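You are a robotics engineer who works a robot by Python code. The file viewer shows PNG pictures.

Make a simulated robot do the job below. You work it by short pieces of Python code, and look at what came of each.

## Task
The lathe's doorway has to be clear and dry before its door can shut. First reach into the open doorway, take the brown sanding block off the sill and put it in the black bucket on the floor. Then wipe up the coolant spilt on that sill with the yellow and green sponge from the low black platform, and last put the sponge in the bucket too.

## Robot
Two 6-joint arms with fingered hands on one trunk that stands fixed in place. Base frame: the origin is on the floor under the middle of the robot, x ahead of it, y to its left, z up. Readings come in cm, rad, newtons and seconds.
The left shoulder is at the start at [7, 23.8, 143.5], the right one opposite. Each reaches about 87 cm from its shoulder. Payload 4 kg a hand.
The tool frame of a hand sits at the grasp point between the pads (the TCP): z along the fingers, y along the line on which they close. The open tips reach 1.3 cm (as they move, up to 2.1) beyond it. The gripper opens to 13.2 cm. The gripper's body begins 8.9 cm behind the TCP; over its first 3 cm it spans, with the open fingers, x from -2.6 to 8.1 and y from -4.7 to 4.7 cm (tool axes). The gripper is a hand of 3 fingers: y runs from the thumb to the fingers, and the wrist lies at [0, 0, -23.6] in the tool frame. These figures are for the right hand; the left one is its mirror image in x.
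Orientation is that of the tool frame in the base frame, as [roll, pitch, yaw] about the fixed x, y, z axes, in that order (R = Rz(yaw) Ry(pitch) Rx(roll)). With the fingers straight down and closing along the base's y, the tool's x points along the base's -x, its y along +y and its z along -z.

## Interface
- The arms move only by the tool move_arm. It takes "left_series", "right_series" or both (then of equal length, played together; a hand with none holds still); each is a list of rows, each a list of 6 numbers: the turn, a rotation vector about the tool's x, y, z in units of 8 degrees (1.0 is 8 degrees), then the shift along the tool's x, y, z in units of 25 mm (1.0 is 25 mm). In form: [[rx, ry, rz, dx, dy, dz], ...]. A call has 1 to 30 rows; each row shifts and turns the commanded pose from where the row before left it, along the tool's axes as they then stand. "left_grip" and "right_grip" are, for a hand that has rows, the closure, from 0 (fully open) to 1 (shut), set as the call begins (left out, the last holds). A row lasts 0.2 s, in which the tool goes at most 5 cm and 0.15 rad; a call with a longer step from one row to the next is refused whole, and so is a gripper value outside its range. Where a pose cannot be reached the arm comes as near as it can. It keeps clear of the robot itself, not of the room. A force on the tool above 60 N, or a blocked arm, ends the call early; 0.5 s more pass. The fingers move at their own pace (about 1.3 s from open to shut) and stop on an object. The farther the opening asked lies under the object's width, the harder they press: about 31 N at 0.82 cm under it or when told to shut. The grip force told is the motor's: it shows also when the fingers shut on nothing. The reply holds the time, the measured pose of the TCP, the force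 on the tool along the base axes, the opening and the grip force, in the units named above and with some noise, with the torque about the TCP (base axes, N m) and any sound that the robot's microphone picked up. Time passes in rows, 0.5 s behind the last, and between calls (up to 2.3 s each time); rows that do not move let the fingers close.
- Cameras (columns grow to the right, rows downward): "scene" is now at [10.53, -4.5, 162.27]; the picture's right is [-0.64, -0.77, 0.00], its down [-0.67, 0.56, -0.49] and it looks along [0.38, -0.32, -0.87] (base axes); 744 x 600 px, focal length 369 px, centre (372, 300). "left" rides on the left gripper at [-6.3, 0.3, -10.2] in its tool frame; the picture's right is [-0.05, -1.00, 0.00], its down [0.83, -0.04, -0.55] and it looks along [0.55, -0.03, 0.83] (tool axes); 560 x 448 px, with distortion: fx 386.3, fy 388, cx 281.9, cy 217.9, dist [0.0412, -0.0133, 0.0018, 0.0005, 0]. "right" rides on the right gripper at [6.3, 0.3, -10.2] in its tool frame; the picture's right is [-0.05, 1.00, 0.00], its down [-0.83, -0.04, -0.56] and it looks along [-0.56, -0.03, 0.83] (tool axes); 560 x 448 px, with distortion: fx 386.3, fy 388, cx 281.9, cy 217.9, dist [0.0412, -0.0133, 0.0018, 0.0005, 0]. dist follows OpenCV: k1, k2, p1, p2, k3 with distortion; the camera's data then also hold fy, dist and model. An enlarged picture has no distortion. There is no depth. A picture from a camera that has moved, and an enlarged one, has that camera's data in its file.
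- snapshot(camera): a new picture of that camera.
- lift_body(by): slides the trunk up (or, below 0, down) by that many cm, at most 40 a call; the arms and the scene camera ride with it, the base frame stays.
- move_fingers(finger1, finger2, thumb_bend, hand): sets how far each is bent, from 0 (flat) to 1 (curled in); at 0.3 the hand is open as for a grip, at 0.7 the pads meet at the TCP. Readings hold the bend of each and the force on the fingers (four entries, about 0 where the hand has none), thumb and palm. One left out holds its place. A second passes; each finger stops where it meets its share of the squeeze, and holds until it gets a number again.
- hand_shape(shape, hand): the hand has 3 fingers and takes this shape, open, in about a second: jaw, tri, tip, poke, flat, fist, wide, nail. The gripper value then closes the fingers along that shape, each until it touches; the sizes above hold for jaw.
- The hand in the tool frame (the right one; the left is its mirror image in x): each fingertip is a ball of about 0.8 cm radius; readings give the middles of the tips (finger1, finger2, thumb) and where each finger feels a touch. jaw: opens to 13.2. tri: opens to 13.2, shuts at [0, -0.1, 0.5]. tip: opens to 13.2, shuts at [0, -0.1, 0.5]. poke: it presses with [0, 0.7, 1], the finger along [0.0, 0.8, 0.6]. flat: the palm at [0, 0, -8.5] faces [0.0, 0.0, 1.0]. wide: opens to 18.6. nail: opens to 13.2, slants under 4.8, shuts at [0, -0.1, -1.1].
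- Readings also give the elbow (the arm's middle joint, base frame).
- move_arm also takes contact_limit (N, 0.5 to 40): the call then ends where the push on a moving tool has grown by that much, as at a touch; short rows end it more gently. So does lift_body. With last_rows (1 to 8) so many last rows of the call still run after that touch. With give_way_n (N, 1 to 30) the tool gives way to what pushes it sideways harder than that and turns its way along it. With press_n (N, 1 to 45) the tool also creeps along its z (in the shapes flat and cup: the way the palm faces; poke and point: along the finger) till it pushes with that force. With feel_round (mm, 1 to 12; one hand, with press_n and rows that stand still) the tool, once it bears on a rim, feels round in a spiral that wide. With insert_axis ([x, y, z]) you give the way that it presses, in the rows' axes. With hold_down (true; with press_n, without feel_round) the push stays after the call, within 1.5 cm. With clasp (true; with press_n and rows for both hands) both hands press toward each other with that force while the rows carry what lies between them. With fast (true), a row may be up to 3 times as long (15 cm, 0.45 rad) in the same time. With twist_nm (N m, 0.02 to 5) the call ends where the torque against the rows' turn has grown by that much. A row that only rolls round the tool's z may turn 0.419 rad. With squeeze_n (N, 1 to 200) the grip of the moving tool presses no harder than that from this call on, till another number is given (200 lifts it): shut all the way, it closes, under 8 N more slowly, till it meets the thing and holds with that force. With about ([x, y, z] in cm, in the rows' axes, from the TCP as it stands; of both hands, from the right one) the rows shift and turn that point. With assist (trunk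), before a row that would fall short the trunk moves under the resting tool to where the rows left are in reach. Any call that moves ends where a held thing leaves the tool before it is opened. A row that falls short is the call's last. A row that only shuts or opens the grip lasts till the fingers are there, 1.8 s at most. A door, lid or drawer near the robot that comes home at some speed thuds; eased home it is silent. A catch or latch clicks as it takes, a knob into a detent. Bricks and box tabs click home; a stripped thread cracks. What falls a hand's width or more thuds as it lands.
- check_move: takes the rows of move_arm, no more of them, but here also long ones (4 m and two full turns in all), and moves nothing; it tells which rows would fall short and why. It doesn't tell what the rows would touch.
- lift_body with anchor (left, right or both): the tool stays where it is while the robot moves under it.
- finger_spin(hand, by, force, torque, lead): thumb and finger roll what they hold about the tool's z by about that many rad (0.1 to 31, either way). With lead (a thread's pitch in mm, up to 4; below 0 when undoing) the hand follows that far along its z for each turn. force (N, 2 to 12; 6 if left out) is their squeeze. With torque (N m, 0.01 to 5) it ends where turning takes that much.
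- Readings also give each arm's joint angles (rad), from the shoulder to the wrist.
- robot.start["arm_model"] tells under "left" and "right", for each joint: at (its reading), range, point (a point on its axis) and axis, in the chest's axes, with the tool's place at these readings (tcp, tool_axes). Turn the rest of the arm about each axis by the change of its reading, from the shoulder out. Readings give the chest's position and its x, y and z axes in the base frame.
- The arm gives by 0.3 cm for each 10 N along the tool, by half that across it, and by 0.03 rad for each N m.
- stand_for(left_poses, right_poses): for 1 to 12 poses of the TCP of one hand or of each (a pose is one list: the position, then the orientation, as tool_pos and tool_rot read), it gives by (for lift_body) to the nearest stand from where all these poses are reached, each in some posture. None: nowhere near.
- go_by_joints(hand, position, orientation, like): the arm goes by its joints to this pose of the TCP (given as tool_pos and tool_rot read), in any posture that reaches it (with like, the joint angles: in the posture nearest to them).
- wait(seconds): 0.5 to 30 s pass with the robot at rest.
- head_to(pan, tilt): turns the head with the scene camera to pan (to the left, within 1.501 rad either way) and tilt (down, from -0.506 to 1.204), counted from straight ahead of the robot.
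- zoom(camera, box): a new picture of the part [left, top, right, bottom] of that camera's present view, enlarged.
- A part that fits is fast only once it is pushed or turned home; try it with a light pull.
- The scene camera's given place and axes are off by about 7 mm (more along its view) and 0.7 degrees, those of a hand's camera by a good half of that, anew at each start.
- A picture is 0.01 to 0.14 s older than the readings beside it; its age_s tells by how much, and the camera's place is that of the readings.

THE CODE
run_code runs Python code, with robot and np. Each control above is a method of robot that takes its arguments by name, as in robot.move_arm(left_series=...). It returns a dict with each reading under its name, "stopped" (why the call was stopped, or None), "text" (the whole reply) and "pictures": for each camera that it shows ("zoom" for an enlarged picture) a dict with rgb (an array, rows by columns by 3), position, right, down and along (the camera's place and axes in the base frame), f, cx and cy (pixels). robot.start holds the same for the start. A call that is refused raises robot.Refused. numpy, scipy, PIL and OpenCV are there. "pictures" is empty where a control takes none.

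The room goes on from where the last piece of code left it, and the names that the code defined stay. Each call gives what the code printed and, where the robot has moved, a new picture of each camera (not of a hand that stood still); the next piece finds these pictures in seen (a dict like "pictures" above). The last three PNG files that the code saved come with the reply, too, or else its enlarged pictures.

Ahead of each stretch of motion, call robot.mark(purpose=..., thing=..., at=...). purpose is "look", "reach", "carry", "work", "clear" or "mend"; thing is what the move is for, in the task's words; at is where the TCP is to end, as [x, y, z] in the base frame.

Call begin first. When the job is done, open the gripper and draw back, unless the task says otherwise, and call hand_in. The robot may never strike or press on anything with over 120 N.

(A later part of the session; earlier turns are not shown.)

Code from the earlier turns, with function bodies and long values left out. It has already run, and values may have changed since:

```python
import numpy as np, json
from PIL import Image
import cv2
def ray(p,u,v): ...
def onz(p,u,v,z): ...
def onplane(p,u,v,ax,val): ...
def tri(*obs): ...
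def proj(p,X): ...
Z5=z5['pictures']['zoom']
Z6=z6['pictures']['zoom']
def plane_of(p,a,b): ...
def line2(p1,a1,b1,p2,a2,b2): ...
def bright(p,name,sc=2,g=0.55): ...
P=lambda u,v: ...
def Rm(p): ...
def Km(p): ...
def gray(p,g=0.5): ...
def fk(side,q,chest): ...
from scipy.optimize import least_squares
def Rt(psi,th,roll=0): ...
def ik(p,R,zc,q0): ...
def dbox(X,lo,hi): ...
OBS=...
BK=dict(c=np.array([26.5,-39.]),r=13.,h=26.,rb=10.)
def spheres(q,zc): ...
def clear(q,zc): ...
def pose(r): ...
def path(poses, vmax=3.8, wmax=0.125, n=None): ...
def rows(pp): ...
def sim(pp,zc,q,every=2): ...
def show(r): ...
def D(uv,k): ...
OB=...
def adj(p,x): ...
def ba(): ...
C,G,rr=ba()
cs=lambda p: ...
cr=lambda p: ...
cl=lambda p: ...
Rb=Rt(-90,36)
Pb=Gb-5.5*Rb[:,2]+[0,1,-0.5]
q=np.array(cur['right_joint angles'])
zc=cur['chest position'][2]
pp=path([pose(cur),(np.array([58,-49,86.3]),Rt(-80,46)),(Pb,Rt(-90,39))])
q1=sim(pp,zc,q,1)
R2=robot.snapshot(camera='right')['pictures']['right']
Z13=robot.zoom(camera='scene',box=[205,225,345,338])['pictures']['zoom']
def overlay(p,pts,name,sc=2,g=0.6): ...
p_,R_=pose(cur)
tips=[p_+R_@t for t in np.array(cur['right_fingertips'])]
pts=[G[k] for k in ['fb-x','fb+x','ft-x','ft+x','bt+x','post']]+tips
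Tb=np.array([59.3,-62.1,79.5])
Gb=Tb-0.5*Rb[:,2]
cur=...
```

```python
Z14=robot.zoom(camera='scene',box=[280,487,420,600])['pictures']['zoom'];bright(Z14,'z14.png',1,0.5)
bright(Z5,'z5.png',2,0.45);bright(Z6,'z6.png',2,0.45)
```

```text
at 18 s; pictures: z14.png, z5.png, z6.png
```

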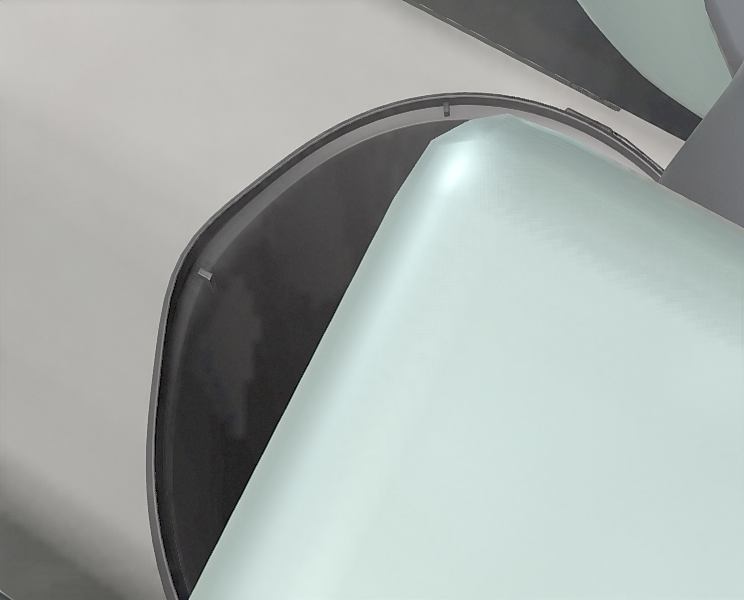

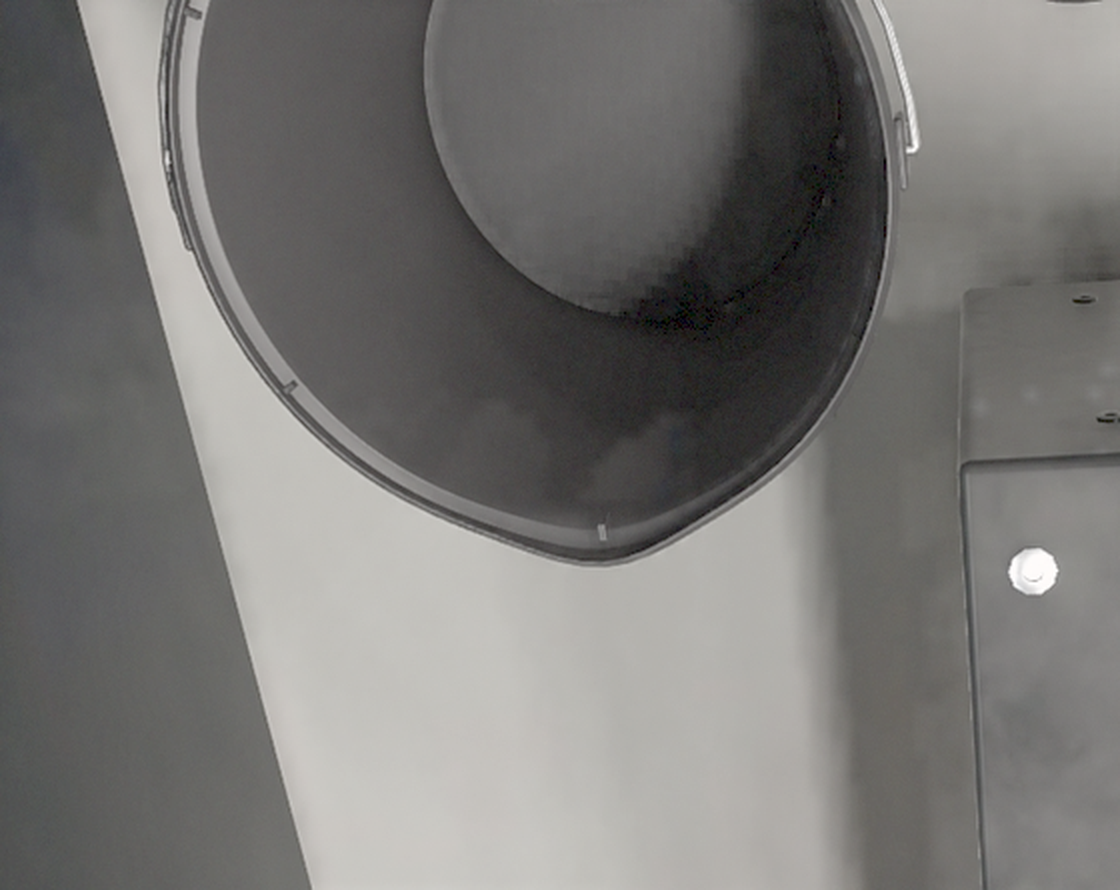

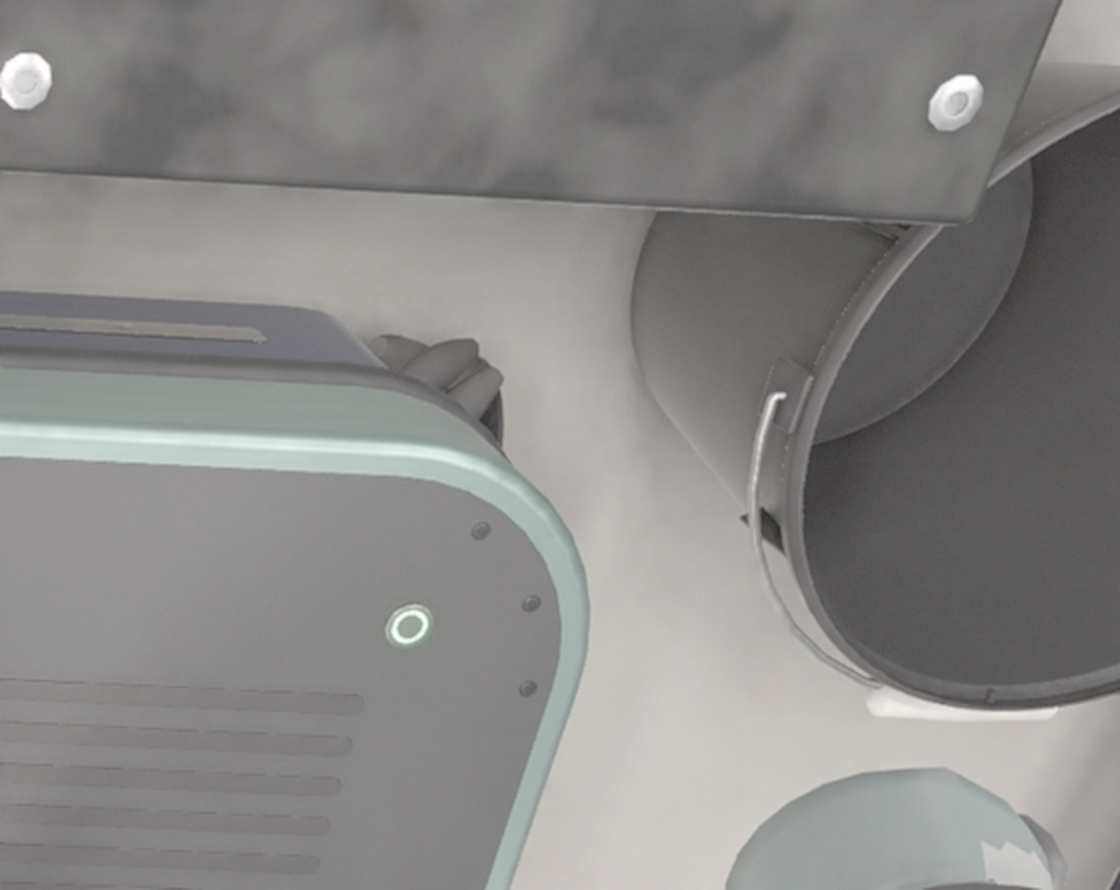

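```python
rim=[(cr(Z5),P(*uv)) for uv in [(180,10),(168,100),(190,240),(240,345),(287,402),(360,470),(830,410),(880,310),(898,190),(888,70),(865,5)]]+[(cl(Z6),P(*uv)) for uv in [(905,238),(840,320),(795,440),(787,540),(820,630),(890,686),(990,709),(1110,694)]]+[(cs(Z14),uv) for uv in [(340,124),(447,93),(540,103),(640,155),(147,480),(165,598)]]
def f(v): return [np.linalg.norm(onz(p,*uv,v[2])[:2]-v[:2])-v[3] for p,uv in rim]
o=least_squares(f,[26,-39,26,13]);print(o.x,np.round(o.fun,1))
bot=[(cr(Z5),P(*uv)) for uv in [(432,5),(428,120),(480,230),(570,300),(690,325),(790,250),(840,120)]]+[(cl(Z6),P(*uv)) for uv in [(1031,180),(1005,295),(930,385),(820,443)]]
def f(v): return [np.linalg.norm(onz(p,*uv,v[2])[:2]-v[:2])-v[3] for p,uv in bot]
o2=least_squares(f,[26,-39,1,10]);print(o2.x,np.round(o2.fun,1))
print(tri((cr(Z5),*P(602,532)),(cs(Z14),205,273)),tri((cr(Z5),*P(291,386)),(cs(Z14),447,108)))
print('platform corner',tri((cr(Z5),*P(963,464)),(cl(Z6),*P(972,221))))
```

```text
[ 26.3  -39.15  26.13  13.89] [-0.4 -0.3 -0.2 -0.1 -0.2 -0.1 -0.1 -0.1 -0.1  0.2  0.2  0.1  0.2 -0.1 -0.   0.  -0.  -0.   0.1  0.2  0.3  0.4  0.4 -0.2 -0.2]
[ 26.55 -38.94   1.19  10.08] [-0.   0.1 -0.  -0.1  0.4 -0.2 -0.  -0.1  0.  -0.   0.1]
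(array([ 38.68, -38.  ,  29.69]), [0.01, 0.01]) (array([ 31.3 , -47.41,  34.42]), [0.06, 0.06])
platform corner (array([ 35.36, -23.36,  35.14]), [0.09, 0.09])
at 18 s; pictures: none, as the robot has not moved
```

```python
BK.update(c=np.array([26.4,-39.1]),r=13.1,h=26.2,rb=10.)
p_,R_=pose(cur)
HELD=[R_.T@(np.array([x,y,z])-p_) for x in (56.2,62.35) for y in (-59,-69.7) for z in (77.85,80.5)]
_sph=spheres
def spheres(q,zc):
    S=_sph(q,zc);t,R,_,_=fk('right',q,np.array([0.19,0.01,zc]))
    return S+[('held',t+R@h,0.0) for h in HELD]
Rk=Rt(-38,14);Bk=np.array([27.3,-39.8,7.0])
print('corners',np.array([Bk+Rk@h for h in HELD]))
q=np.array(cur['right_joint angles']);zc=cur['chest position'][2]
Bk1=Bk+[0,0,17.5]
pp=path([pose(cur),(np.array([59.6,-60.8,83]),Rt(-90,37)),(np.array([59.3,-51,83.5]),Rt(-88,42)),(np.array([53,-43,75]),Rt(-72,38)),(np.array([39,-40,55.]),Rt(-50,25)),(np.array([28.3,-39.8,38]),Rt(-39,15)),(Bk1,Rk)])
q1=sim(pp,zc,q,1);print(len(pp)-1)
q2=sim([(Bk1-[0,0,d],Rk) for d in np.linspace(0,17.5,5)],zc-np.linspace(0,17.5,5),q1,1)
rw=rows(pp);print(robot.check_move(right_series=rw)['text'])
```

```text
corners [[ 22.71 -40.2    6.06]
 [ 23.49 -40.84   8.51]
 [ 30.53 -46.26   1.99]
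 [ 31.31 -46.9    4.44]
 [ 26.49 -35.35   6.11]
 [ 27.27 -35.99   8.56]
 [ 34.31 -41.41   2.03]
 [ 35.1  -42.05   4.48]]
0 [ 59.4 -61.8  80. ] 106 [ 0.87  0.49  1.04 -0.29 -1.74 -0.43] err 0.0 [(0.1, 'front', 'held'), (2.0, 'post', 'held')]
1 [ 59.5 -61.6  81.2] 106 [ 0.88  0.49  1.06 -0.29 -1.76 -0.45] err 0.0 [(1.4, 'front', 'held'), (2.1, 'post', 'held')]
2 [ 59.6 -60.   83.1] 106 [ 0.89  0.47  1.13 -0.33 -1.81 -0.46] err 0.0 [(2.3, 'post', 'held'), (3.4, 'front', 'held')]
3 [ 59.5 -56.3  83.4] 106 [ 0.84  0.4   1.24 -0.42 -1.87 -0.46] err 0.0 [(2.3, 'post', 'held'), (4.0, 'front', 'held')]
4 [ 59.4 -52.7  83.5] 106 [ 0.8   0.32  1.33 -0.52 -1.91 -0.47] err 0.0 [(3.9, 'post', 'held'), (4.4, 'front', 'held')]
5 [ 58.8 -49.1  83. ] 106 [ 0.75  0.25  1.43 -0.57 -1.95 -0.5 ] err 0.0 [(4.1, 'front', 'held'), (6.9, 'post', 'held')]
6 [ 57.3 -46.5  80.9] 106 [ 0.64  0.21  1.57 -0.56 -1.96 -0.54] err 0.0 [(4.2, 'front', 'held'), (9.1, 'post', 'held')]
7 [ 55.4 -44.6  78.4] 106 [ 0.52  0.2   1.7  -0.52 -1.95 -0.56] err 0.0 [(5.6, 'front', 'held'), (10.9, 'post', 'held')]
8 [ 53.5 -43.2  75.6] 106 [ 0.4   0.2   1.81 -0.47 -1.92 -0.58] err 0.0 [(7.0, 'front', 'held'), (11.5, 'cover', 'held')]
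9 [ 51.4 -42.4  72.7] 106 [ 0.28  0.22  1.89 -0.39 -1.88 -0.58] err 0.0 [(7.9, 'front', 'held'), (12.3, 'cover', 'held')]
10 [ 49.2 -41.7  69.8] 106 [ 0.16  0.25  1.95 -0.31 -1.84 -0.57] err 0.0 [(8.6, 'front', 'held'), (12.5, 'panelLo', 'upper')]
11 [ 47.1 -41.1  66.8] 106 [ 0.05  0.28  2.   -0.23 -1.77 -0.55] err 0.0 [(9.2, 'front', 'held'), (12.5, 'panelLo', 'upper')]
12 [ 45.  -40.7  63.8] 106 [-0.05  0.32  2.02 -0.15 -1.7  -0.54] err 0.0 [(9.7, 'front', 'held'), (12.4, 'panelLo', 'upper')]
13 [ 42.9 -40.3  60.8] 106 [-0.15  0.35  2.03 -0.09 -1.61 -0.52] err 0.0 [(10.2, 'front', 'held'), (12.2, 'panelLo', 'upper')]
14 [ 40.9 -40.1  57.8] 106 [-0.24  0.38  2.01 -0.03 -1.51 -0.52] err 0.0 [(10.5, 'front', 'held'), (12.0, 'panelLo', 'upper')]
15 [ 38.8 -40.   54.7] 106 [-0.31  0.4   1.98  0.01 -1.42 -0.53] err 0.0 [(10.8, 'front', 'held'), (11.9, 'panelLo', 'upper')]
16 [ 36.6 -39.9  51.8] 106 [-0.37  0.41  1.94  0.05 -1.32 -0.55] err 0.0 [(11.0, 'front', 'held'), (11.7, 'panelLo', 'upper')]
17 [ 34.3 -39.9  48.9] 106 [-0.43  0.42  1.89  0.08 -1.23 -0.59] err 0.0 [(11.2, 'front', 'held'), (11.6, 'panelLo', 'upper')]
18 [ 32.  -39.8  46. ] 106 [-0.47  0.42  1.83  0.12 -1.14 -0.63] err 0.0 [(11.4, 'front', 'held'), (11.5, 'panelLo', 'upper')]
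19 [ 30.  -39.8  42.9] 106 [-0.49  0.4   1.74  0.14 -1.05 -0.69] err 0.0 [(11.6, 'front', 'held'), (11.6, 'panelLo', 'upper')]
20 [ 28.6 -39.8  39.5] 106 [-0.47  0.37  1.62  0.15 -0.96 -0.76] err 0.0 [(9.2, 'bucket', 'held'), (11.8, 'front', 'held')]
21 [ 28.  -39.8  35.9] 106 [-0.42  0.33  1.47  0.14 -0.86 -0.81] err 0.0 [(6.3, 'bucket', 'held'), (11.8, 'front', 'held')]
22 [ 27.7 -39.8  32.2] 106 [-0.35  0.29  1.28  0.13 -0.75 -0.87] err 0.0 [(4.6, 'bucket', 'held'), (11.9, 'front', 'held')]
23 [ 27.4 -39.8  28.5] 106 [-0.26  0.25  1.06  0.13 -0.62 -0.92] err 0.0 [(3.8, 'bucket', 'held'), (11.8, 'platform', 'hand')]
24 [ 27.3 -39.8  25.8] 106 [-0.16  0.23  0.84  0.14 -0.5  -0.96] err 0.0 [(3.5, 'bucket', 'held'), (11.4, 'platform', 'hand')]
25 [ 27.3 -39.8  24.5] 106 [-0.1   0.22  0.71  0.14 -0.43 -0.99] err 0.0 [(3.4, 'bucket', 'held'), (11.3, 'platform', 'hand')]
25
0 [ 27.3 -39.8  24.5] 106 [-0.1   0.22  0.71  0.14 -0.43 -0.99] err 0.0 [(3.4, 'bucket', 'held'), (11.3, 'platform', 'hand')]
1 [ 27.3 -39.8  20.1] 101 [-0.1   0.22  0.71  0.14 -0.43 -0.99] err 0.0 [(2.9, 'bucket', 'held'), (11.3, 'platform', 'hand')]
2 [ 27.3 -39.8  15.8] 97 [-0.1   0.22  0.71  0.14 -0.43 -0.99] err 0.0 [(2.3, 'bucket', 'held'), (10.4, 'platform', 'wristm')]
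3 [ 27.3 -39.8  11.4] 93 [-0.1   0.22  0.71  0.14 -0.43 -0.99] err 0.0 [(1.8, 'bucket', 'held'), (9.5, 'base', 'wristm')]
4 [ 27.3 -39.8   7. ] 88 [-0.1   0.22  0.71  0.14 -0.43 -0.99] err 0.0 [(1.3, 'bucket', 'held'), (9.5, 'base', 'wristm')]
every row is in reach
right fingertips at the last pose, as now bent (base frame): [[28.8, -36.6, 23.6], [30.7, -38.0, 24.2], [25.3, -43.1, 23.9]]
at 18 s; pictures: scene
```

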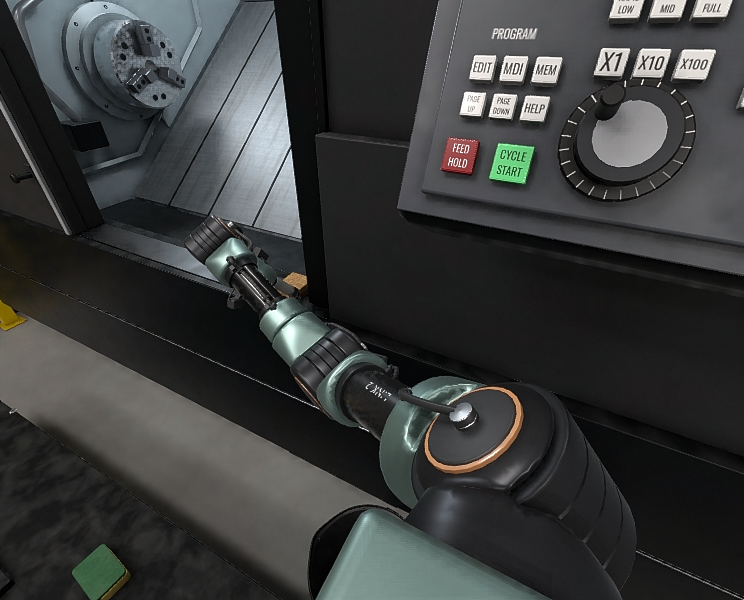

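```python
Bk=np.array([26.8,-39.4,7.0]);Bk1=Bk+[0,0,17.5]
pp=path([pose(cur),(np.array([59.6,-60.8,83]),Rt(-90,37)),(np.array([59.3,-51,83.5]),Rt(-88,42)),(np.array([53,-43,75]),Rt(-72,38)),(np.array([39,-40,55.]),Rt(-50,25)),(np.array([28,-39.5,38]),Rt(-39,15)),(Bk1,Rk)])
robot.mark(purpose='carry',thing='brown sanding block',at=Bk.tolist())
cur=robot.move_arm(right_series=rows(pp));show(cur)
R3=robot.snapshot(camera='right')['pictures']['right'];S5=robot.snapshot(camera='scene')['pictures']['scene']
Z15=robot.zoom(camera='scene',box=[225,255,335,345])['pictures']['zoom'];bright(Z15,'z15.png',1.5)
circ=lambda r,z:[[26.4+r*np.cos(a),-39.1+r*np.sin(a),z] for a in np.linspace(0,2*np.pi,36)]
c_=[x for x in circ(13.9,26.1)+circ(10,1) if (np.array(x)-R3['position'])@R3['along']>3]
overlay(cr(R3),c_,'r.png',2,0.45)
```

```text
t 24.3 stopped None
pos [27.13, -39.41, 24.26] rot [3.134, 0.245, 2.485] F [-0.3, -0.2, -0.5] T [0.02, 0.0, 0.04]
width 5.62 grip 15.9 [7.7, 7.5, 0.1, 0.1, 15.1, 0.0] tips [[1.19, 3.52, 0.42], [-1.19, 3.5, 0.52], [0.08, -3.81, 0.41]]
q [-0.11, 0.216, 0.0, 0.726, 0.148, -0.421, -0.998] elbow [6.38, -30.61, 74.24] chest [0.21, -0.1, 105.63] left [43.27, 23.81, 60.18] [-0.2, 0.4, -0.3]
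  > right_touch: [[1.23, 3.0, 0.49], [-1.09, 2.93, 0.48], [0.07, -3.27, 0.4]]
  > right joints allow a turn about the tool's z of: [4.014, -1.92]
at 24 s; pictures: scene, right, z15.png, r.png
```

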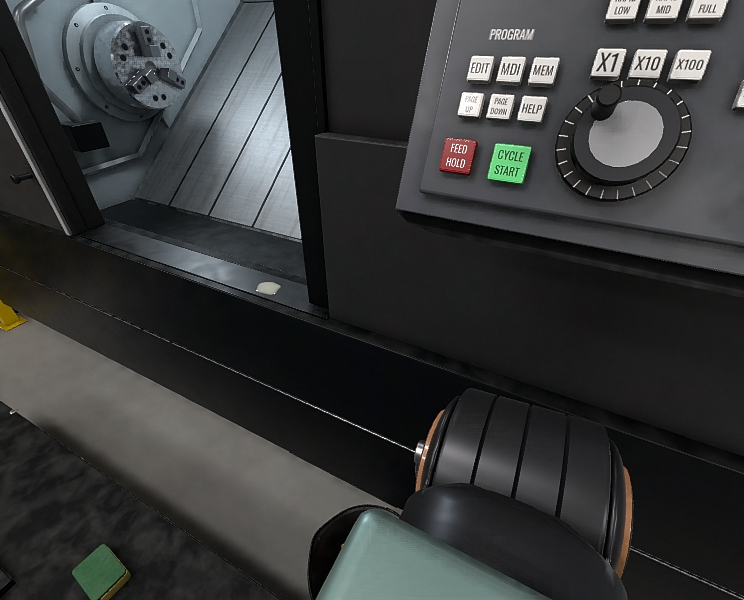

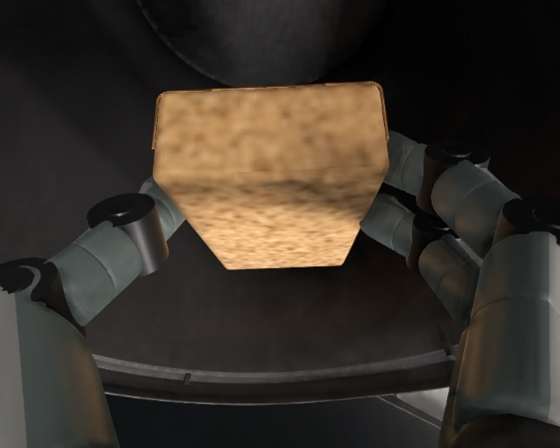

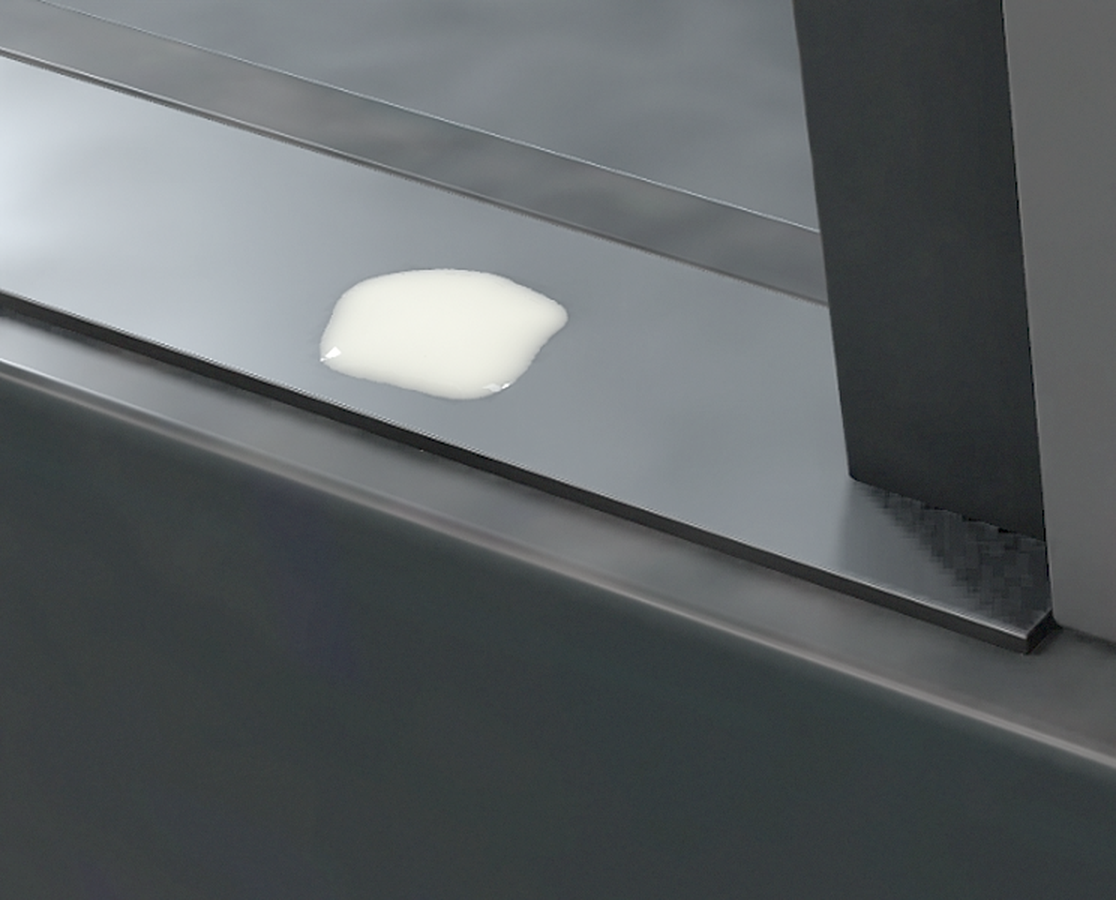

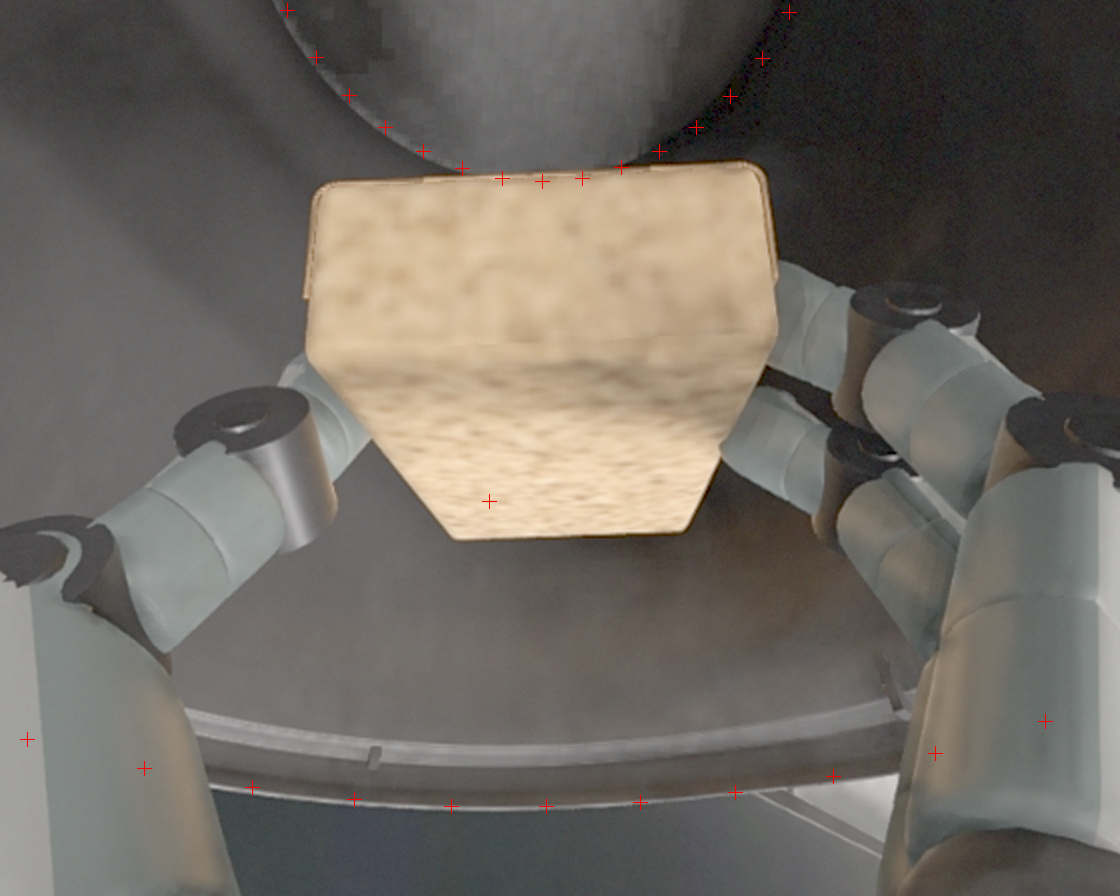

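```python
SP=np.array([onz(cs(Z15),*D(uv,1.5),77.7) for uv in [(320,353),(335,302),(375,277),(450,268),(510,281),(568,315),(538,355),(505,390),(465,399),(410,385),(345,373)]]);print(SP)
robot.mark(purpose='carry',thing='brown sanding block',at=[27.1,-39.4,6.9])
cur=robot.lift_body(by=-17.4);show(cur)
```

```text
[[ 68.5  -62.54  77.7 ]
 [ 69.71 -64.45  77.7 ]
 [ 69.59 -65.79  77.7 ]
 [ 68.2  -66.98  77.7 ]
 [ 66.48 -67.2   77.7 ]
 [ 64.21 -66.63  77.7 ]
 [ 63.74 -64.89  77.7 ]
 [ 63.49 -63.34  77.7 ]
 [ 64.09 -62.61  77.7 ]
 [ 65.65 -62.47  77.7 ]
 [ 67.38 -62.15  77.7 ]]
t 26.9 stopped None
pos [27.13, -39.67, 6.87] rot [3.134, 0.247, 2.485] F [-0.7, 0.4, 0.2] T [0.01, 0.01, -0.03]
width 5.62 grip 16.1 [7.8, 7.4, 0.0, 0.1, 15.1, 0.0] tips [[1.19, 3.52, 0.42], [-1.19, 3.5, 0.52], [0.08, -3.81, 0.41]]
q [-0.115, 0.218, 0.0, 0.738, 0.148, -0.428, -0.997] elbow [6.42, -30.46, 56.75] chest [0.05, -0.02, 88.15] left [43.26, 23.74, 42.8] [0.1, -0.7, 0.6]
  > right_touch: [[1.17, 3.06, 0.47], [-1.06, 3.06, 0.53], [0.04, -3.24, 0.44]]
at 27 s; pictures: scene, right, left
```

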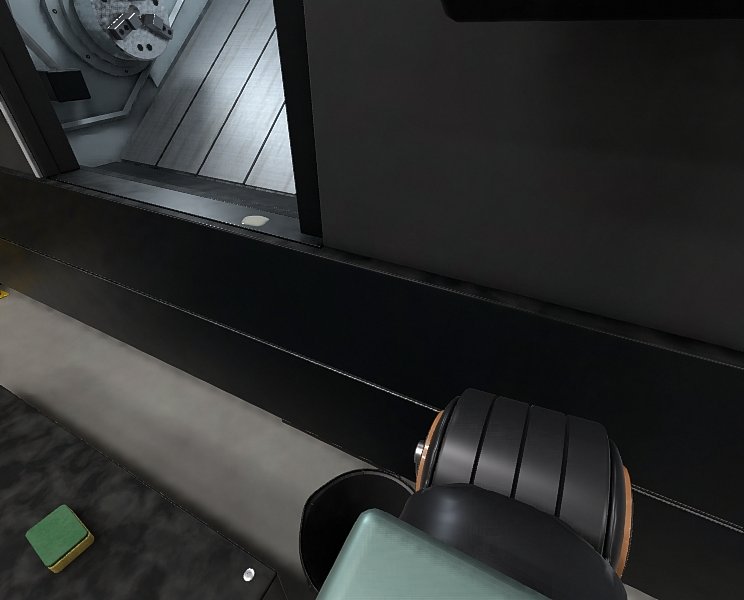

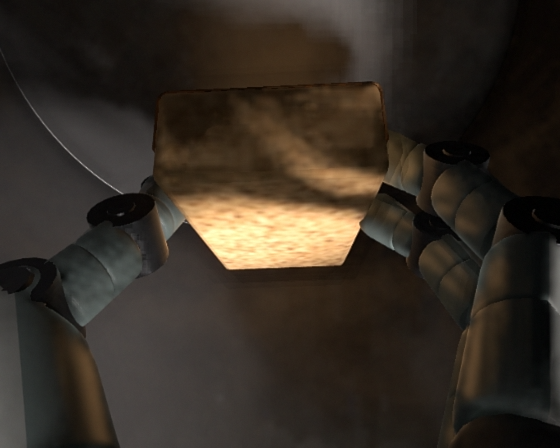

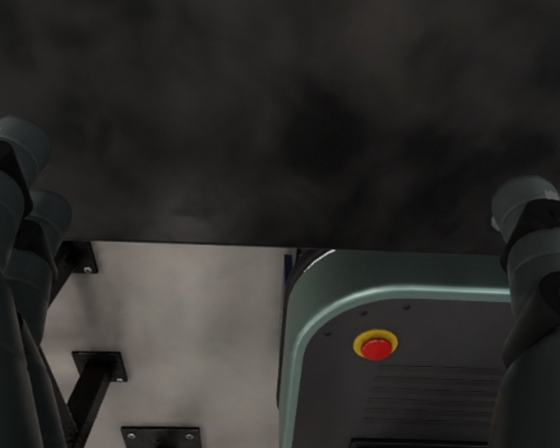

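```python
robot.mark(purpose='clear',thing='brown sanding block',at=[27.1,-39.7,6.9])
cur=robot.move_arm(right_series=[[0]*6],right_grip=0.3);show(cur)
S6=robot.snapshot(camera='scene')['pictures']['scene']
Z16=robot.zoom(camera='scene',box=[5,492,120,585])['pictures']['zoom'];bright(Z16,'z16.png',1.5,0.7)
```

```text
t 28.5 stopped None
pos [27.13, -39.64, 6.85] rot [3.134, 0.247, 2.485] F [-0.4, -0.1, -0.5] T [0.01, -0.01, 0.03]
width 9.12 grip 0.1 [0.0, 0.1, 0.0, 0.0, 0.0, 0.0] tips [[1.2, 5.44, 0.49], [-1.17, 5.42, 0.61], [-0.01, -5.47, 0.4]]
q [-0.115, 0.216, 0.0, 0.737, 0.148, -0.426, -0.997] elbow [6.42, -30.46, 56.75] chest [0.04, -0.01, 88.15] left [43.25, 23.74, 42.75] [0.2, 0.3, 0.3]
  > right joints allow a turn about the tool's z of: [4.014, -1.92]
at 29 s; pictures: scene, right, z16.png
```

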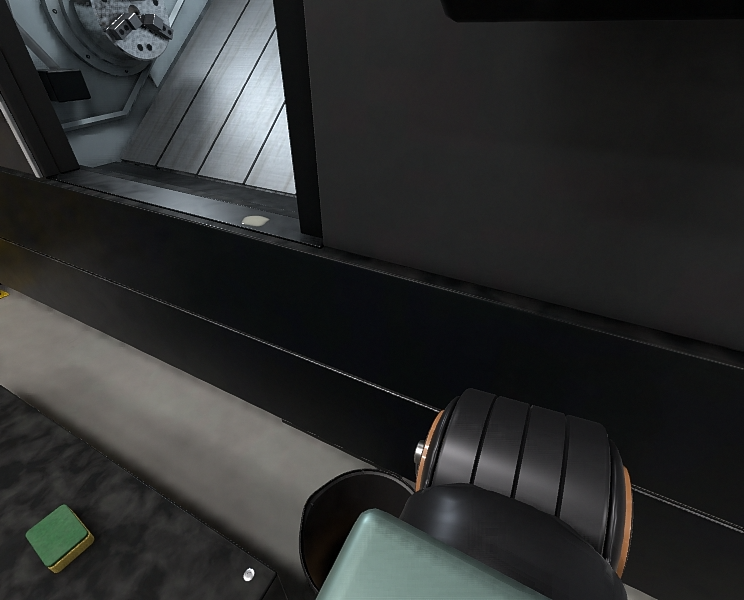

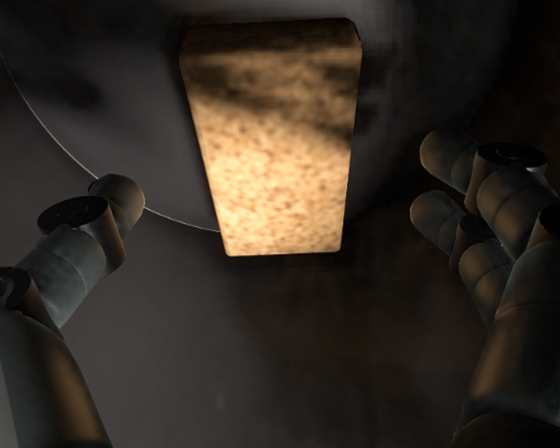

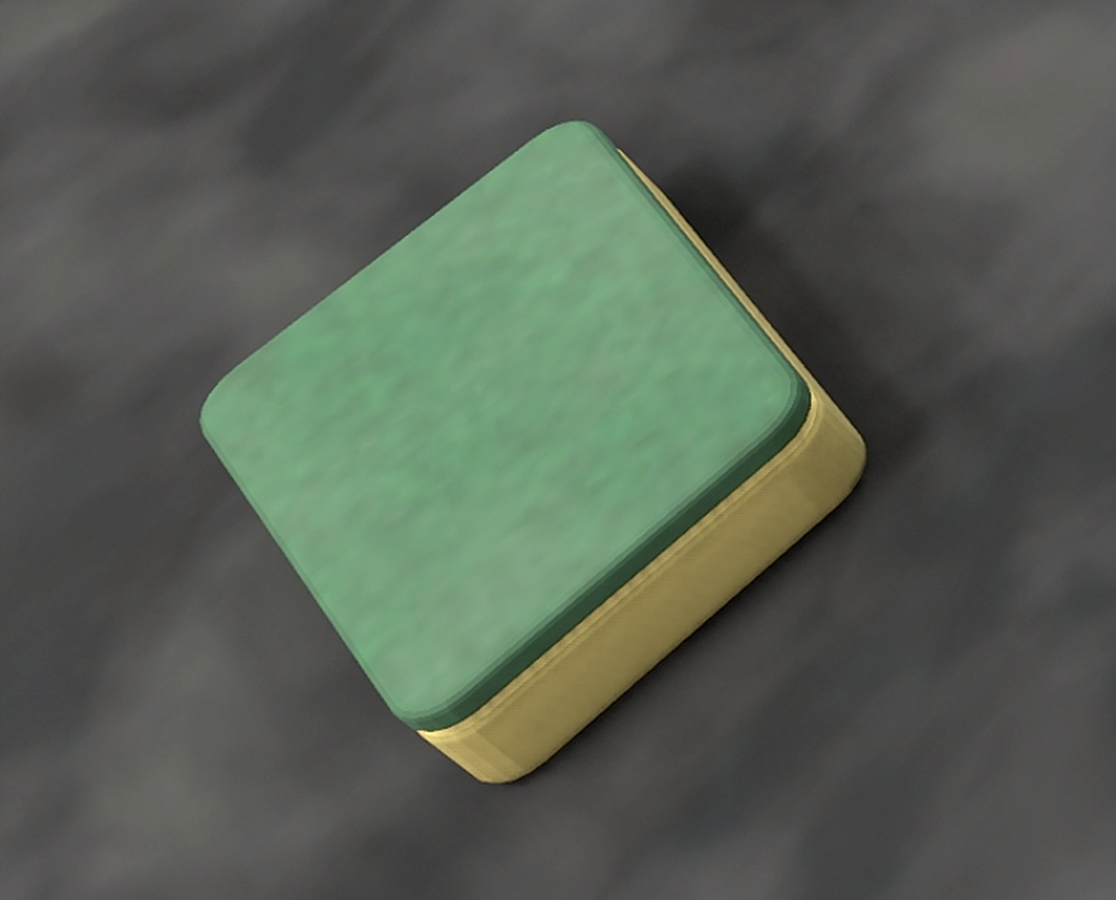

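```python
OB['spA'].append(('s',Z16,D((577,122),1.5)));OB['spB'].append(('s',Z16,D((202,414),1.5)));OB['spC'].append(('s',Z16,D((797,390),1.5)));OB['spD'].append(('s',Z16,D((418,714),1.5)))
OB['bolt1'].append(('s',S6,(248.5,574.5)))
for k,uv in [('fb-x',(397,152)),('fb+x',(690,136)),('ft-x',(397,264)),('ft+x',(694,248)),('bt+x',(655,423))]: OB[k].append(('r',R2,P(*uv)))
OB['plate'].append(('r',R2,P(52,220)))
C,G,rr=ba();print(C[:,:3],np.degrees(C[:,3:]),'rms',np.sqrt(np.mean(rr.fun**2)))
for k,v in G.items(): print(k,v)
zt=np.mean([G[k][2] for k in ('spA','spB','spC','spD')])
E={n:[onz(cs(Z16),*D(uv,1.5),zt) for uv in l] for n,l in {'far':[(235,372),(545,132)],'right':[(610,150),(785,365)],'near':[(770,430),(465,695)],'left':[(210,440),(390,700)]}.items()}
for n,l in E.items(): d=l[1]-l[0];print(n,l,np.degrees(np.arctan2(d[1],d[0])))
# thickness from the near face
a,b=E['near'];n=np.cross(b-a,[0,0,1]);n/=np.linalg.norm(n)
for uv in [(620,562),(632,580),(680,648)]:
    o,d=ray(cs(Z16),*D(uv,1.5));print(o+d*((a-o)@n)/(d@n))
```

```text
[[ 0.13 -0.35  0.62]
 [ 0.31  0.09 -0.36]
 [ 0.    0.04  0.15]] [[-0.03 -0.02 -0.1 ]
 [ 0.21  0.14  0.26]
 [-0.13  0.2   0.16]] rms 0.31983788361203186
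fb-x [ 56.23 -59.16  77.74]
fb+x [ 62.37 -59.02  77.86]
ft-x [ 56.29 -59.17  80.39]
ft+x [ 62.24 -59.01  80.49]
bt+x [ 62.25 -69.76  80.52]
post [ 54.11 -64.43  77.57]
plate [ 47.35 -61.4   77.46]
bolt1 [ 39.24 -21.    35.6 ]
bolt2 [38.31 11.32 35.6 ]
bolt3 [139.12 -23.38  35.12]
bolt4 [92.8   3.46 36.57]
bolt5 [129.22   3.56  36.56]
spA [ 76.89 -13.3   38.37]
spB [77.52 -7.16 38.37]
spC [ 67.97 -12.32  38.37]
spD [68.65 -6.24 38.36]
estopbase [14.82 12.05 25.31]
far [array([77.66, -7.8 , 38.37]), array([ 77.14, -12.89,  38.37])] -95.93177035764023
right [array([ 75.66, -13.27,  38.37]), array([ 68.75, -12.51,  38.37])] 173.65643785289024
near [array([ 67.89, -11.72,  38.37]), array([68.34, -6.81, 38.37])] 84.71762293938211
left [array([76.79, -6.97, 38.37]), array([69.41, -6.18, 38.37])] 173.82717696837432
[68.12 -9.23 38.33]
[68.12 -9.16 37.72]
[68.15 -8.91 35.31]
at 29 s; pictures: none, as the robot has not moved
```

```python
HELD=[]
OBS['platform']=([35.2,-23.5,0],[170,90,35.4])
Rs=Rt(-6,35);Ts=np.array([72.6,-9.73,37.3]);Gs=Ts-0.48*Rs[:,2];Ps=Gs+[-3.5,0.35,5.2]
q=np.array(cur['right_joint angles']);zc=cur['chest position'][2]
p0,R0_=pose(cur)
pp=path([(p0,R0_),(np.array([27.3,-39.6,20]),Rt(-38,14)),(np.array([29.5,-39,32.5]),Rt(-36,16)),(np.array([41,-31,44.]),Rt(-25,26)),(np.array([58,-15,47.]),Rt(-10,34)),(Ps,Rs)]);q1=sim(pp,zc,q,1)
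q2=sim(path([pp[-1],(Gs,Rs)]),zc,q1,1)
rw=rows(pp);print(len(rw),robot.check_move(right_series=rw)['text'])
print(robot.check_move(right_series=rows(pp+[(Gs,Rs)]))['text'])
```

```text
0 [ 27.1 -39.6   6.8] 88 [-0.1   0.22  0.71  0.16 -0.41 -1.01] err 0.0 [(1.4, 'bucket', 'cam'), (9.5, 'base', 'wristm')]
1 [ 27.1 -39.6   8.1] 88 [-0.16  0.23  0.84  0.15 -0.49 -0.98] err 0.0 [(1.6, 'bucket', 'cam'), (9.5, 'base', 'wristm')]
2 [ 27.1 -39.6  10.9] 88 [-0.26  0.25  1.06  0.14 -0.61 -0.93] err 0.0 [(1.9, 'bucket', 'cam'), (9.4, 'base', 'wristm')]
3 [ 27.2 -39.6  14.5] 88 [-0.36  0.29  1.29  0.14 -0.74 -0.88] err 0.0 [(2.4, 'bucket', 'cam'), (10.0, 'base', 'wristm')]
4 [ 27.3 -39.6  18.2] 88 [-0.44  0.33  1.47  0.16 -0.85 -0.83] err 0.0 [(2.8, 'bucket', 'cam'), (11.3, 'base', 'wristm')]
5 [ 27.4 -39.6  21.8] 88 [-0.5   0.38  1.64  0.18 -0.95 -0.78] err 0.0 [(4.6, 'bucket', 'cam'), (11.6, 'base', 'cam')]
6 [ 27.8 -39.5  25.5] 88 [-0.55  0.44  1.78  0.2  -1.04 -0.73] err 0.0 [(7.5, 'bucket', 'cam'), (11.6, 'base', 'cam')]
7 [ 28.5 -39.3  29.1] 88 [-0.58  0.51  1.91  0.22 -1.12 -0.68] err 0.0 [(10.6, 'bucket', 'cam'), (12.2, 'base', 'cam')]
8 [ 29.5 -39.   32.6] 88 [-0.6   0.57  2.02  0.25 -1.2  -0.63] err 0.0 [(12.1, 'front', 'upper'), (13.2, 'platform', 'hand')]
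9 [ 31.1 -38.2  35.7] 88 [-0.58  0.6   2.11  0.25 -1.27 -0.62] err 0.0 [(11.5, 'front', 'upper'), (13.6, 'platform', 'hand')]
10 [ 33.2 -36.8  38.4] 88 [-0.53  0.56  2.18  0.21 -1.36 -0.67] err 0.0 [(12.5, 'front', 'upper'), (13.9, 'platform', 'hand')]
11 [ 35.6 -35.1  40.7] 88 [-0.45  0.47  2.22  0.15 -1.44 -0.77] err 0.0 [(14.2, 'platform', 'hand'), (15.1, 'front', 'upper')]
12 [ 38.1 -33.3  42.6] 88 [-0.37  0.34  2.23  0.07 -1.5  -0.9 ] err 0.0 [(14.1, 'platform', 'cam'), (16.5, 'base', 'cam')]
13 [ 40.8 -31.2  43.9] 88 [-0.29  0.2   2.22 -0.03 -1.53 -1.04] err 0.0 [(13.9, 'platform', 'cam'), (16.8, 'base', 'cam')]
14 [ 43.5 -28.9  44.8] 88 [-0.22  0.05  2.18 -0.14 -1.53 -1.18] err 0.0 [(13.7, 'platform', 'cam'), (17.1, 'base', 'cam')]
15 [ 46.  -26.3  45.4] 88 [-0.15 -0.08  2.14 -0.23 -1.5  -1.29] err 0.0 [(14.0, 'platform', 'cam'), (17.7, 'base', 'upper')]
16 [ 48.5 -23.7  46. ] 88 [-0.1  -0.19  2.08 -0.31 -1.45 -1.38] err 0.0 [(14.3, 'platform', 'cam'), (18.1, 'base', 'upper')]
17 [ 51.  -21.1  46.5] 88 [-0.04 -0.28  2.01 -0.38 -1.41 -1.44] err 0.0 [(14.5, 'platform', 'cam'), (18.8, 'base', 'upper')]
18 [ 53.6 -18.5  46.8] 88 [ 0.02 -0.35  1.93 -0.43 -1.36 -1.48] err 0.0 [(14.6, 'platform', 'cam'), (19.6, 'base', 'upper')]
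19 [ 56.4 -16.2  47. ] 88 [ 0.09 -0.38  1.83 -0.46 -1.32 -1.48] err 0.0 [(14.6, 'platform', 'cam'), (20.4, 'base', 'upper')]
20 [ 59.4 -14.1  46.9] 88 [ 0.18 -0.39  1.7  -0.47 -1.28 -1.46] err 0.0 [(14.4, 'platform', 'cam'), (21.1, 'base', 'upper')]
21 [ 62.5 -12.3  46. ] 88 [ 0.27 -0.38  1.55 -0.47 -1.22 -1.42] err 0.0 [(13.5, 'platform', 'cam'), (21.9, 'base', 'upper')]
22 [ 65.5 -10.8  44.7] 88 [ 0.37 -0.36  1.36 -0.46 -1.15 -1.36] err 0.0 [(12.1, 'platform', 'cam'), (22.8, 'base', 'upper')]
23 [67.8 -9.8 43.5] 88 [ 0.45 -0.34  1.2  -0.46 -1.08 -1.31] err 0.0 [(10.9, 'platform', 'cam'), (23.9, 'base', 'upper')]
24 [68.8 -9.4 42.9] 88 [ 0.5  -0.33  1.12 -0.46 -1.05 -1.28] err 0.0 [(10.3, 'platform', 'cam'), (24.5, 'base', 'upper')]
0 [68.8 -9.4 42.9] 88 [ 0.5  -0.33  1.12 -0.46 -1.05 -1.28] err 0.0 [(10.3, 'platform', 'cam'), (24.5, 'base', 'upper')]
1 [69.5 -9.4 41.9] 88 [ 0.52 -0.32  1.05 -0.45 -1.01 -1.26] err 0.0 [(9.3, 'platform', 'cam'), (24.9, 'base', 'upper')]
2 [70.6 -9.5 40.3] 88 [ 0.58 -0.3   0.91 -0.45 -0.94 -1.22] err 0.0 [(7.7, 'platform', 'cam'), (25.6, 'base', 'fore')]
3 [71.7 -9.6 38.7] 88 [ 0.65 -0.28  0.75 -0.45 -0.85 -1.16] err 0.0 [(6.1, 'platform', 'cam'), (26.4, 'base', 'fore')]
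4 [72.3 -9.7 37.7] 88 [ 0.71 -0.26  0.62 -0.46 -0.79 -1.12] err 0.0 [(5.1, 'platform', 'cam'), (27.2, 'base', 'fore')]
24 right hand would fall short: row 16, 17, 18, 19, 20, 21, 22 (row 16: the arm would meet the robot's body; short by 1.1 cm and 0.017 rad; no clear posture reaches the last pose from here; it does with the tool turned by [0.175, 0.175, 0.105] rad about the base axes; with assist the robot looks for a place from which the rows are in reach)
right fingertips at the last pose, as now bent (base frame): [[68.9, -3.9, 41.7], [70.9, -4.1, 43.0], [68.6, -14.8, 42.5]]
right hand would fall short: row 16, 17, 18, 19, 20, 21, 22, 23, 24, 25 (row 16: the arm would meet the robot's body; short by 1.1 cm and 0.017 rad; another posture of the arm reaches the last pose; with assist the robot looks for a place from which the rows are in reach)
right fingertips at the last pose, as now bent (base frame): [[72.4, -4.2, 36.5], [74.4, -4.5, 37.8], [72.1, -15.2, 37.3]]
at 29 s; pictures: scene
```

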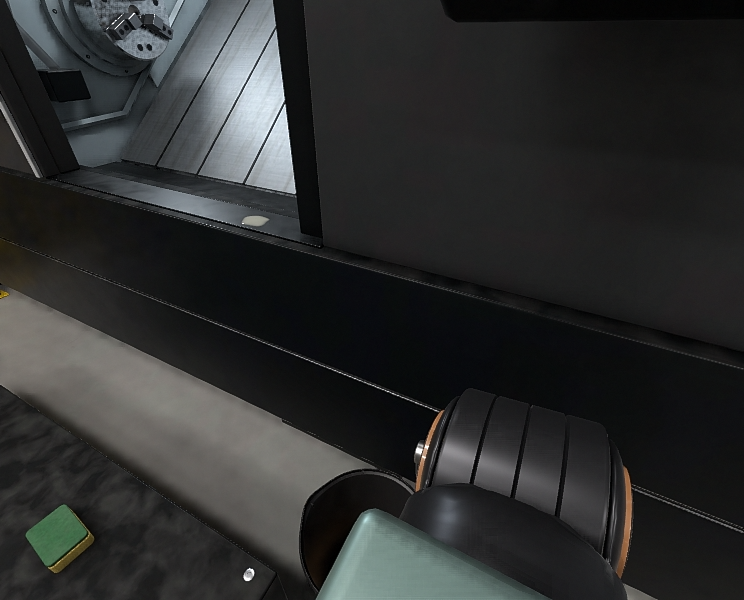

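```python
Ps=Gs+[-2.5,0.2,4.8]
pp=path([(p0,R0_),(np.array([27.4,-39.7,20]),Rt(-38,14)),(np.array([30,-39.2,32]),Rt(-35,16)),(np.array([43,-34,42.]),Rt(-20,26)),(np.array([60,-20.5,45.]),Rt(-6,34)),(Ps,Rs)]);q1=sim(pp,zc,q,2)
rw=rows(pp);print(len(rw),robot.check_move(right_series=rw)['text'])
print(robot.check_move(right_series=rows(pp+path([pp[-1],(Gs,Rs)])[1:]))['text'])
```

```text
0 [ 27.1 -39.6   6.8] 88 [-0.1   0.22  0.71  0.16 -0.41 -1.01] err 0.0 [(1.4, 'bucket', 'cam'), (9.5, 'base', 'wristm')]
2 [ 27.2 -39.7  10.8] 88 [-0.26  0.25  1.06  0.14 -0.61 -0.93] err 0.0 [(1.9, 'bucket', 'cam'), (9.5, 'base', 'wristm')]
4 [ 27.3 -39.7  18. ] 88 [-0.43  0.33  1.46  0.16 -0.85 -0.84] err 0.0 [(2.9, 'bucket', 'cam'), (11.3, 'base', 'wristm')]
6 [ 28.  -39.6  25.2] 88 [-0.54  0.44  1.77  0.2  -1.03 -0.74] err 0.0 [(7.4, 'bucket', 'cam'), (11.7, 'base', 'cam')]
8 [ 30.1 -39.2  32.1] 88 [-0.58  0.57  2.    0.25 -1.18 -0.67] err 0.0 [(12.3, 'front', 'upper'), (13.0, 'platform', 'hand')]
10 [ 34.6 -37.7  37.4] 88 [-0.49  0.57  2.11  0.25 -1.31 -0.74] err 0.0 [(12.1, 'front', 'upper'), (13.5, 'platform', 'hand')]
12 [ 40.4 -35.3  41. ] 88 [-0.33  0.44  2.12  0.18 -1.4  -0.94] err 0.0 [(13.2, 'platform', 'cam'), (15.8, 'front', 'upper')]
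14 [ 46.5 -31.9  43. ] 88 [-0.16  0.25  2.05  0.07 -1.42 -1.18] err 0.0 [(12.7, 'platform', 'cam'), (17.6, 'base', 'cam')]
16 [ 52.1 -27.6  44.2] 88 [-0.02  0.07  1.95 -0.04 -1.4  -1.37] err 0.0 [(12.5, 'platform', 'cam'), (18.4, 'base', 'upper')]
18 [ 57.5 -22.8  44.9] 88 [ 0.12 -0.09  1.79 -0.15 -1.33 -1.48] err 0.0 [(12.6, 'platform', 'cam'), (18.4, 'base', 'upper')]
20 [ 62.7 -17.8  44.8] 88 [ 0.27 -0.21  1.57 -0.27 -1.24 -1.46] err 0.0 [(12.3, 'platform', 'cam'), (20.3, 'base', 'upper')]
22 [ 67.4 -12.5  43.5] 88 [ 0.43 -0.29  1.27 -0.39 -1.11 -1.36] err 0.0 [(10.9, 'platform', 'cam'), (23.0, 'base', 'upper')]
24 [69.8 -9.5 42.5] 88 [ 0.54 -0.32  1.05 -0.45 -1.02 -1.26] err 0.0 [(9.9, 'platform', 'cam'), (25.1, 'base', 'upper')]
24 right hand would fall short: row 20, 21, 22, 23, 24 (row 20: the arm would meet the robot's body; short by 2.9 cm and 0.0 rad; the last pose is in reach with the trunk moved by 10.0 cm; with assist the robot looks for a place from which the rows are in reach)
right fingertips at the last pose, as now bent (base frame): [[69.9, -4.1, 41.3], [71.9, -4.3, 42.6], [69.6, -15.0, 42.1]]
right hand would fall short: row 20, 21, 22, 23, 24 (row 20: the arm would meet the robot's body; short by 2.9 cm and 0.0 rad; another posture of the arm reaches the last pose; with assist the robot looks for a place from which the rows are in reach)
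right fingertips at the last pose, as now bent (base frame): [[72.4, -4.3, 36.5], [74.4, -4.5, 37.8], [72.1, -15.2, 37.3]]
at 29 s; pictures: scene
```

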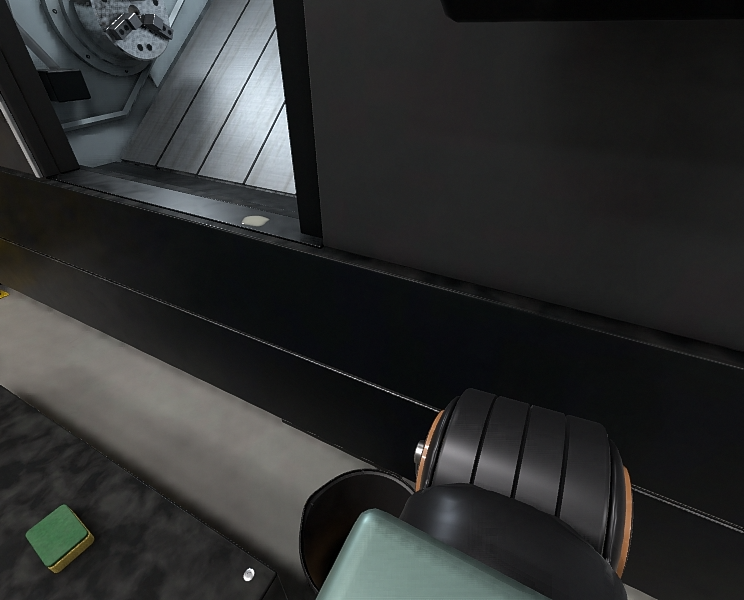

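```python
ch=np.array([0.19,0.01,zc])
def jp(qa,qb,n): return [fk('right',qa+(qb-qa)*a,ch)[:2] for a in np.linspace(0,1,n+1)[1:]]
qG,_=ik(Gs,Rs,zc,q1);print(qG)
for q1v in (0.4,0.55,0.65,0.72,0.85):
    qa=np.array([q1v,0.0,0,0.9,-0.4,-0.9,-1.2]);qb=qa.copy();qb[1]=-0.4
    l=[(p0,R0_)]+jp(q,qa,6)+jp(qa,qb,20)
    t=robot.check_move(right_series=rows(l))['text'];print(q1v,t[:230].split('\n')[0])
```

```text
[ 0.71 -0.26  0.    0.62 -0.46 -0.79 -1.12]
0.4 right hand would fall short: row 16, 17, 18, 19, 20, 21, 22, 23, 24, 25, 26 (row 16: the arm would meet the robot's body; short by 0.6 cm and 0.0 rad; no clear posture reaches the last pose from here; with assist the robot looks f
0.55 right hand would fall short: row 19, 20, 21, 22, 23, 24, 25, 26 (row 19: the arm would meet the robot's body; short by 1.3 cm and 0.017 rad; no clear posture reaches the last pose from here; with assist the robot looks for a place
0.65 right hand would fall short: row 20, 21, 22, 23, 24, 25, 26 (row 20: the arm would meet the robot's body; short by 0.5 cm and 0.0 rad; no clear posture reaches the last pose from here; with assist the robot looks for a place from 
0.72 right hand would fall short: row 21, 22, 23, 24, 25, 26 (row 21: the arm would meet the robot's body; short by 0.5 cm and 0.0 rad; no clear posture reaches the last pose from here; with assist the robot looks for a place from whic
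0.85 right hand would fall short: row 23, 24, 25, 26 (row 23: the arm would meet the robot's body; short by 1.1 cm and 0.017 rad; the last pose is in reach with the trunk moved by -30.0 cm; with assist the robot looks for a place from
at 29 s; pictures: scene
```

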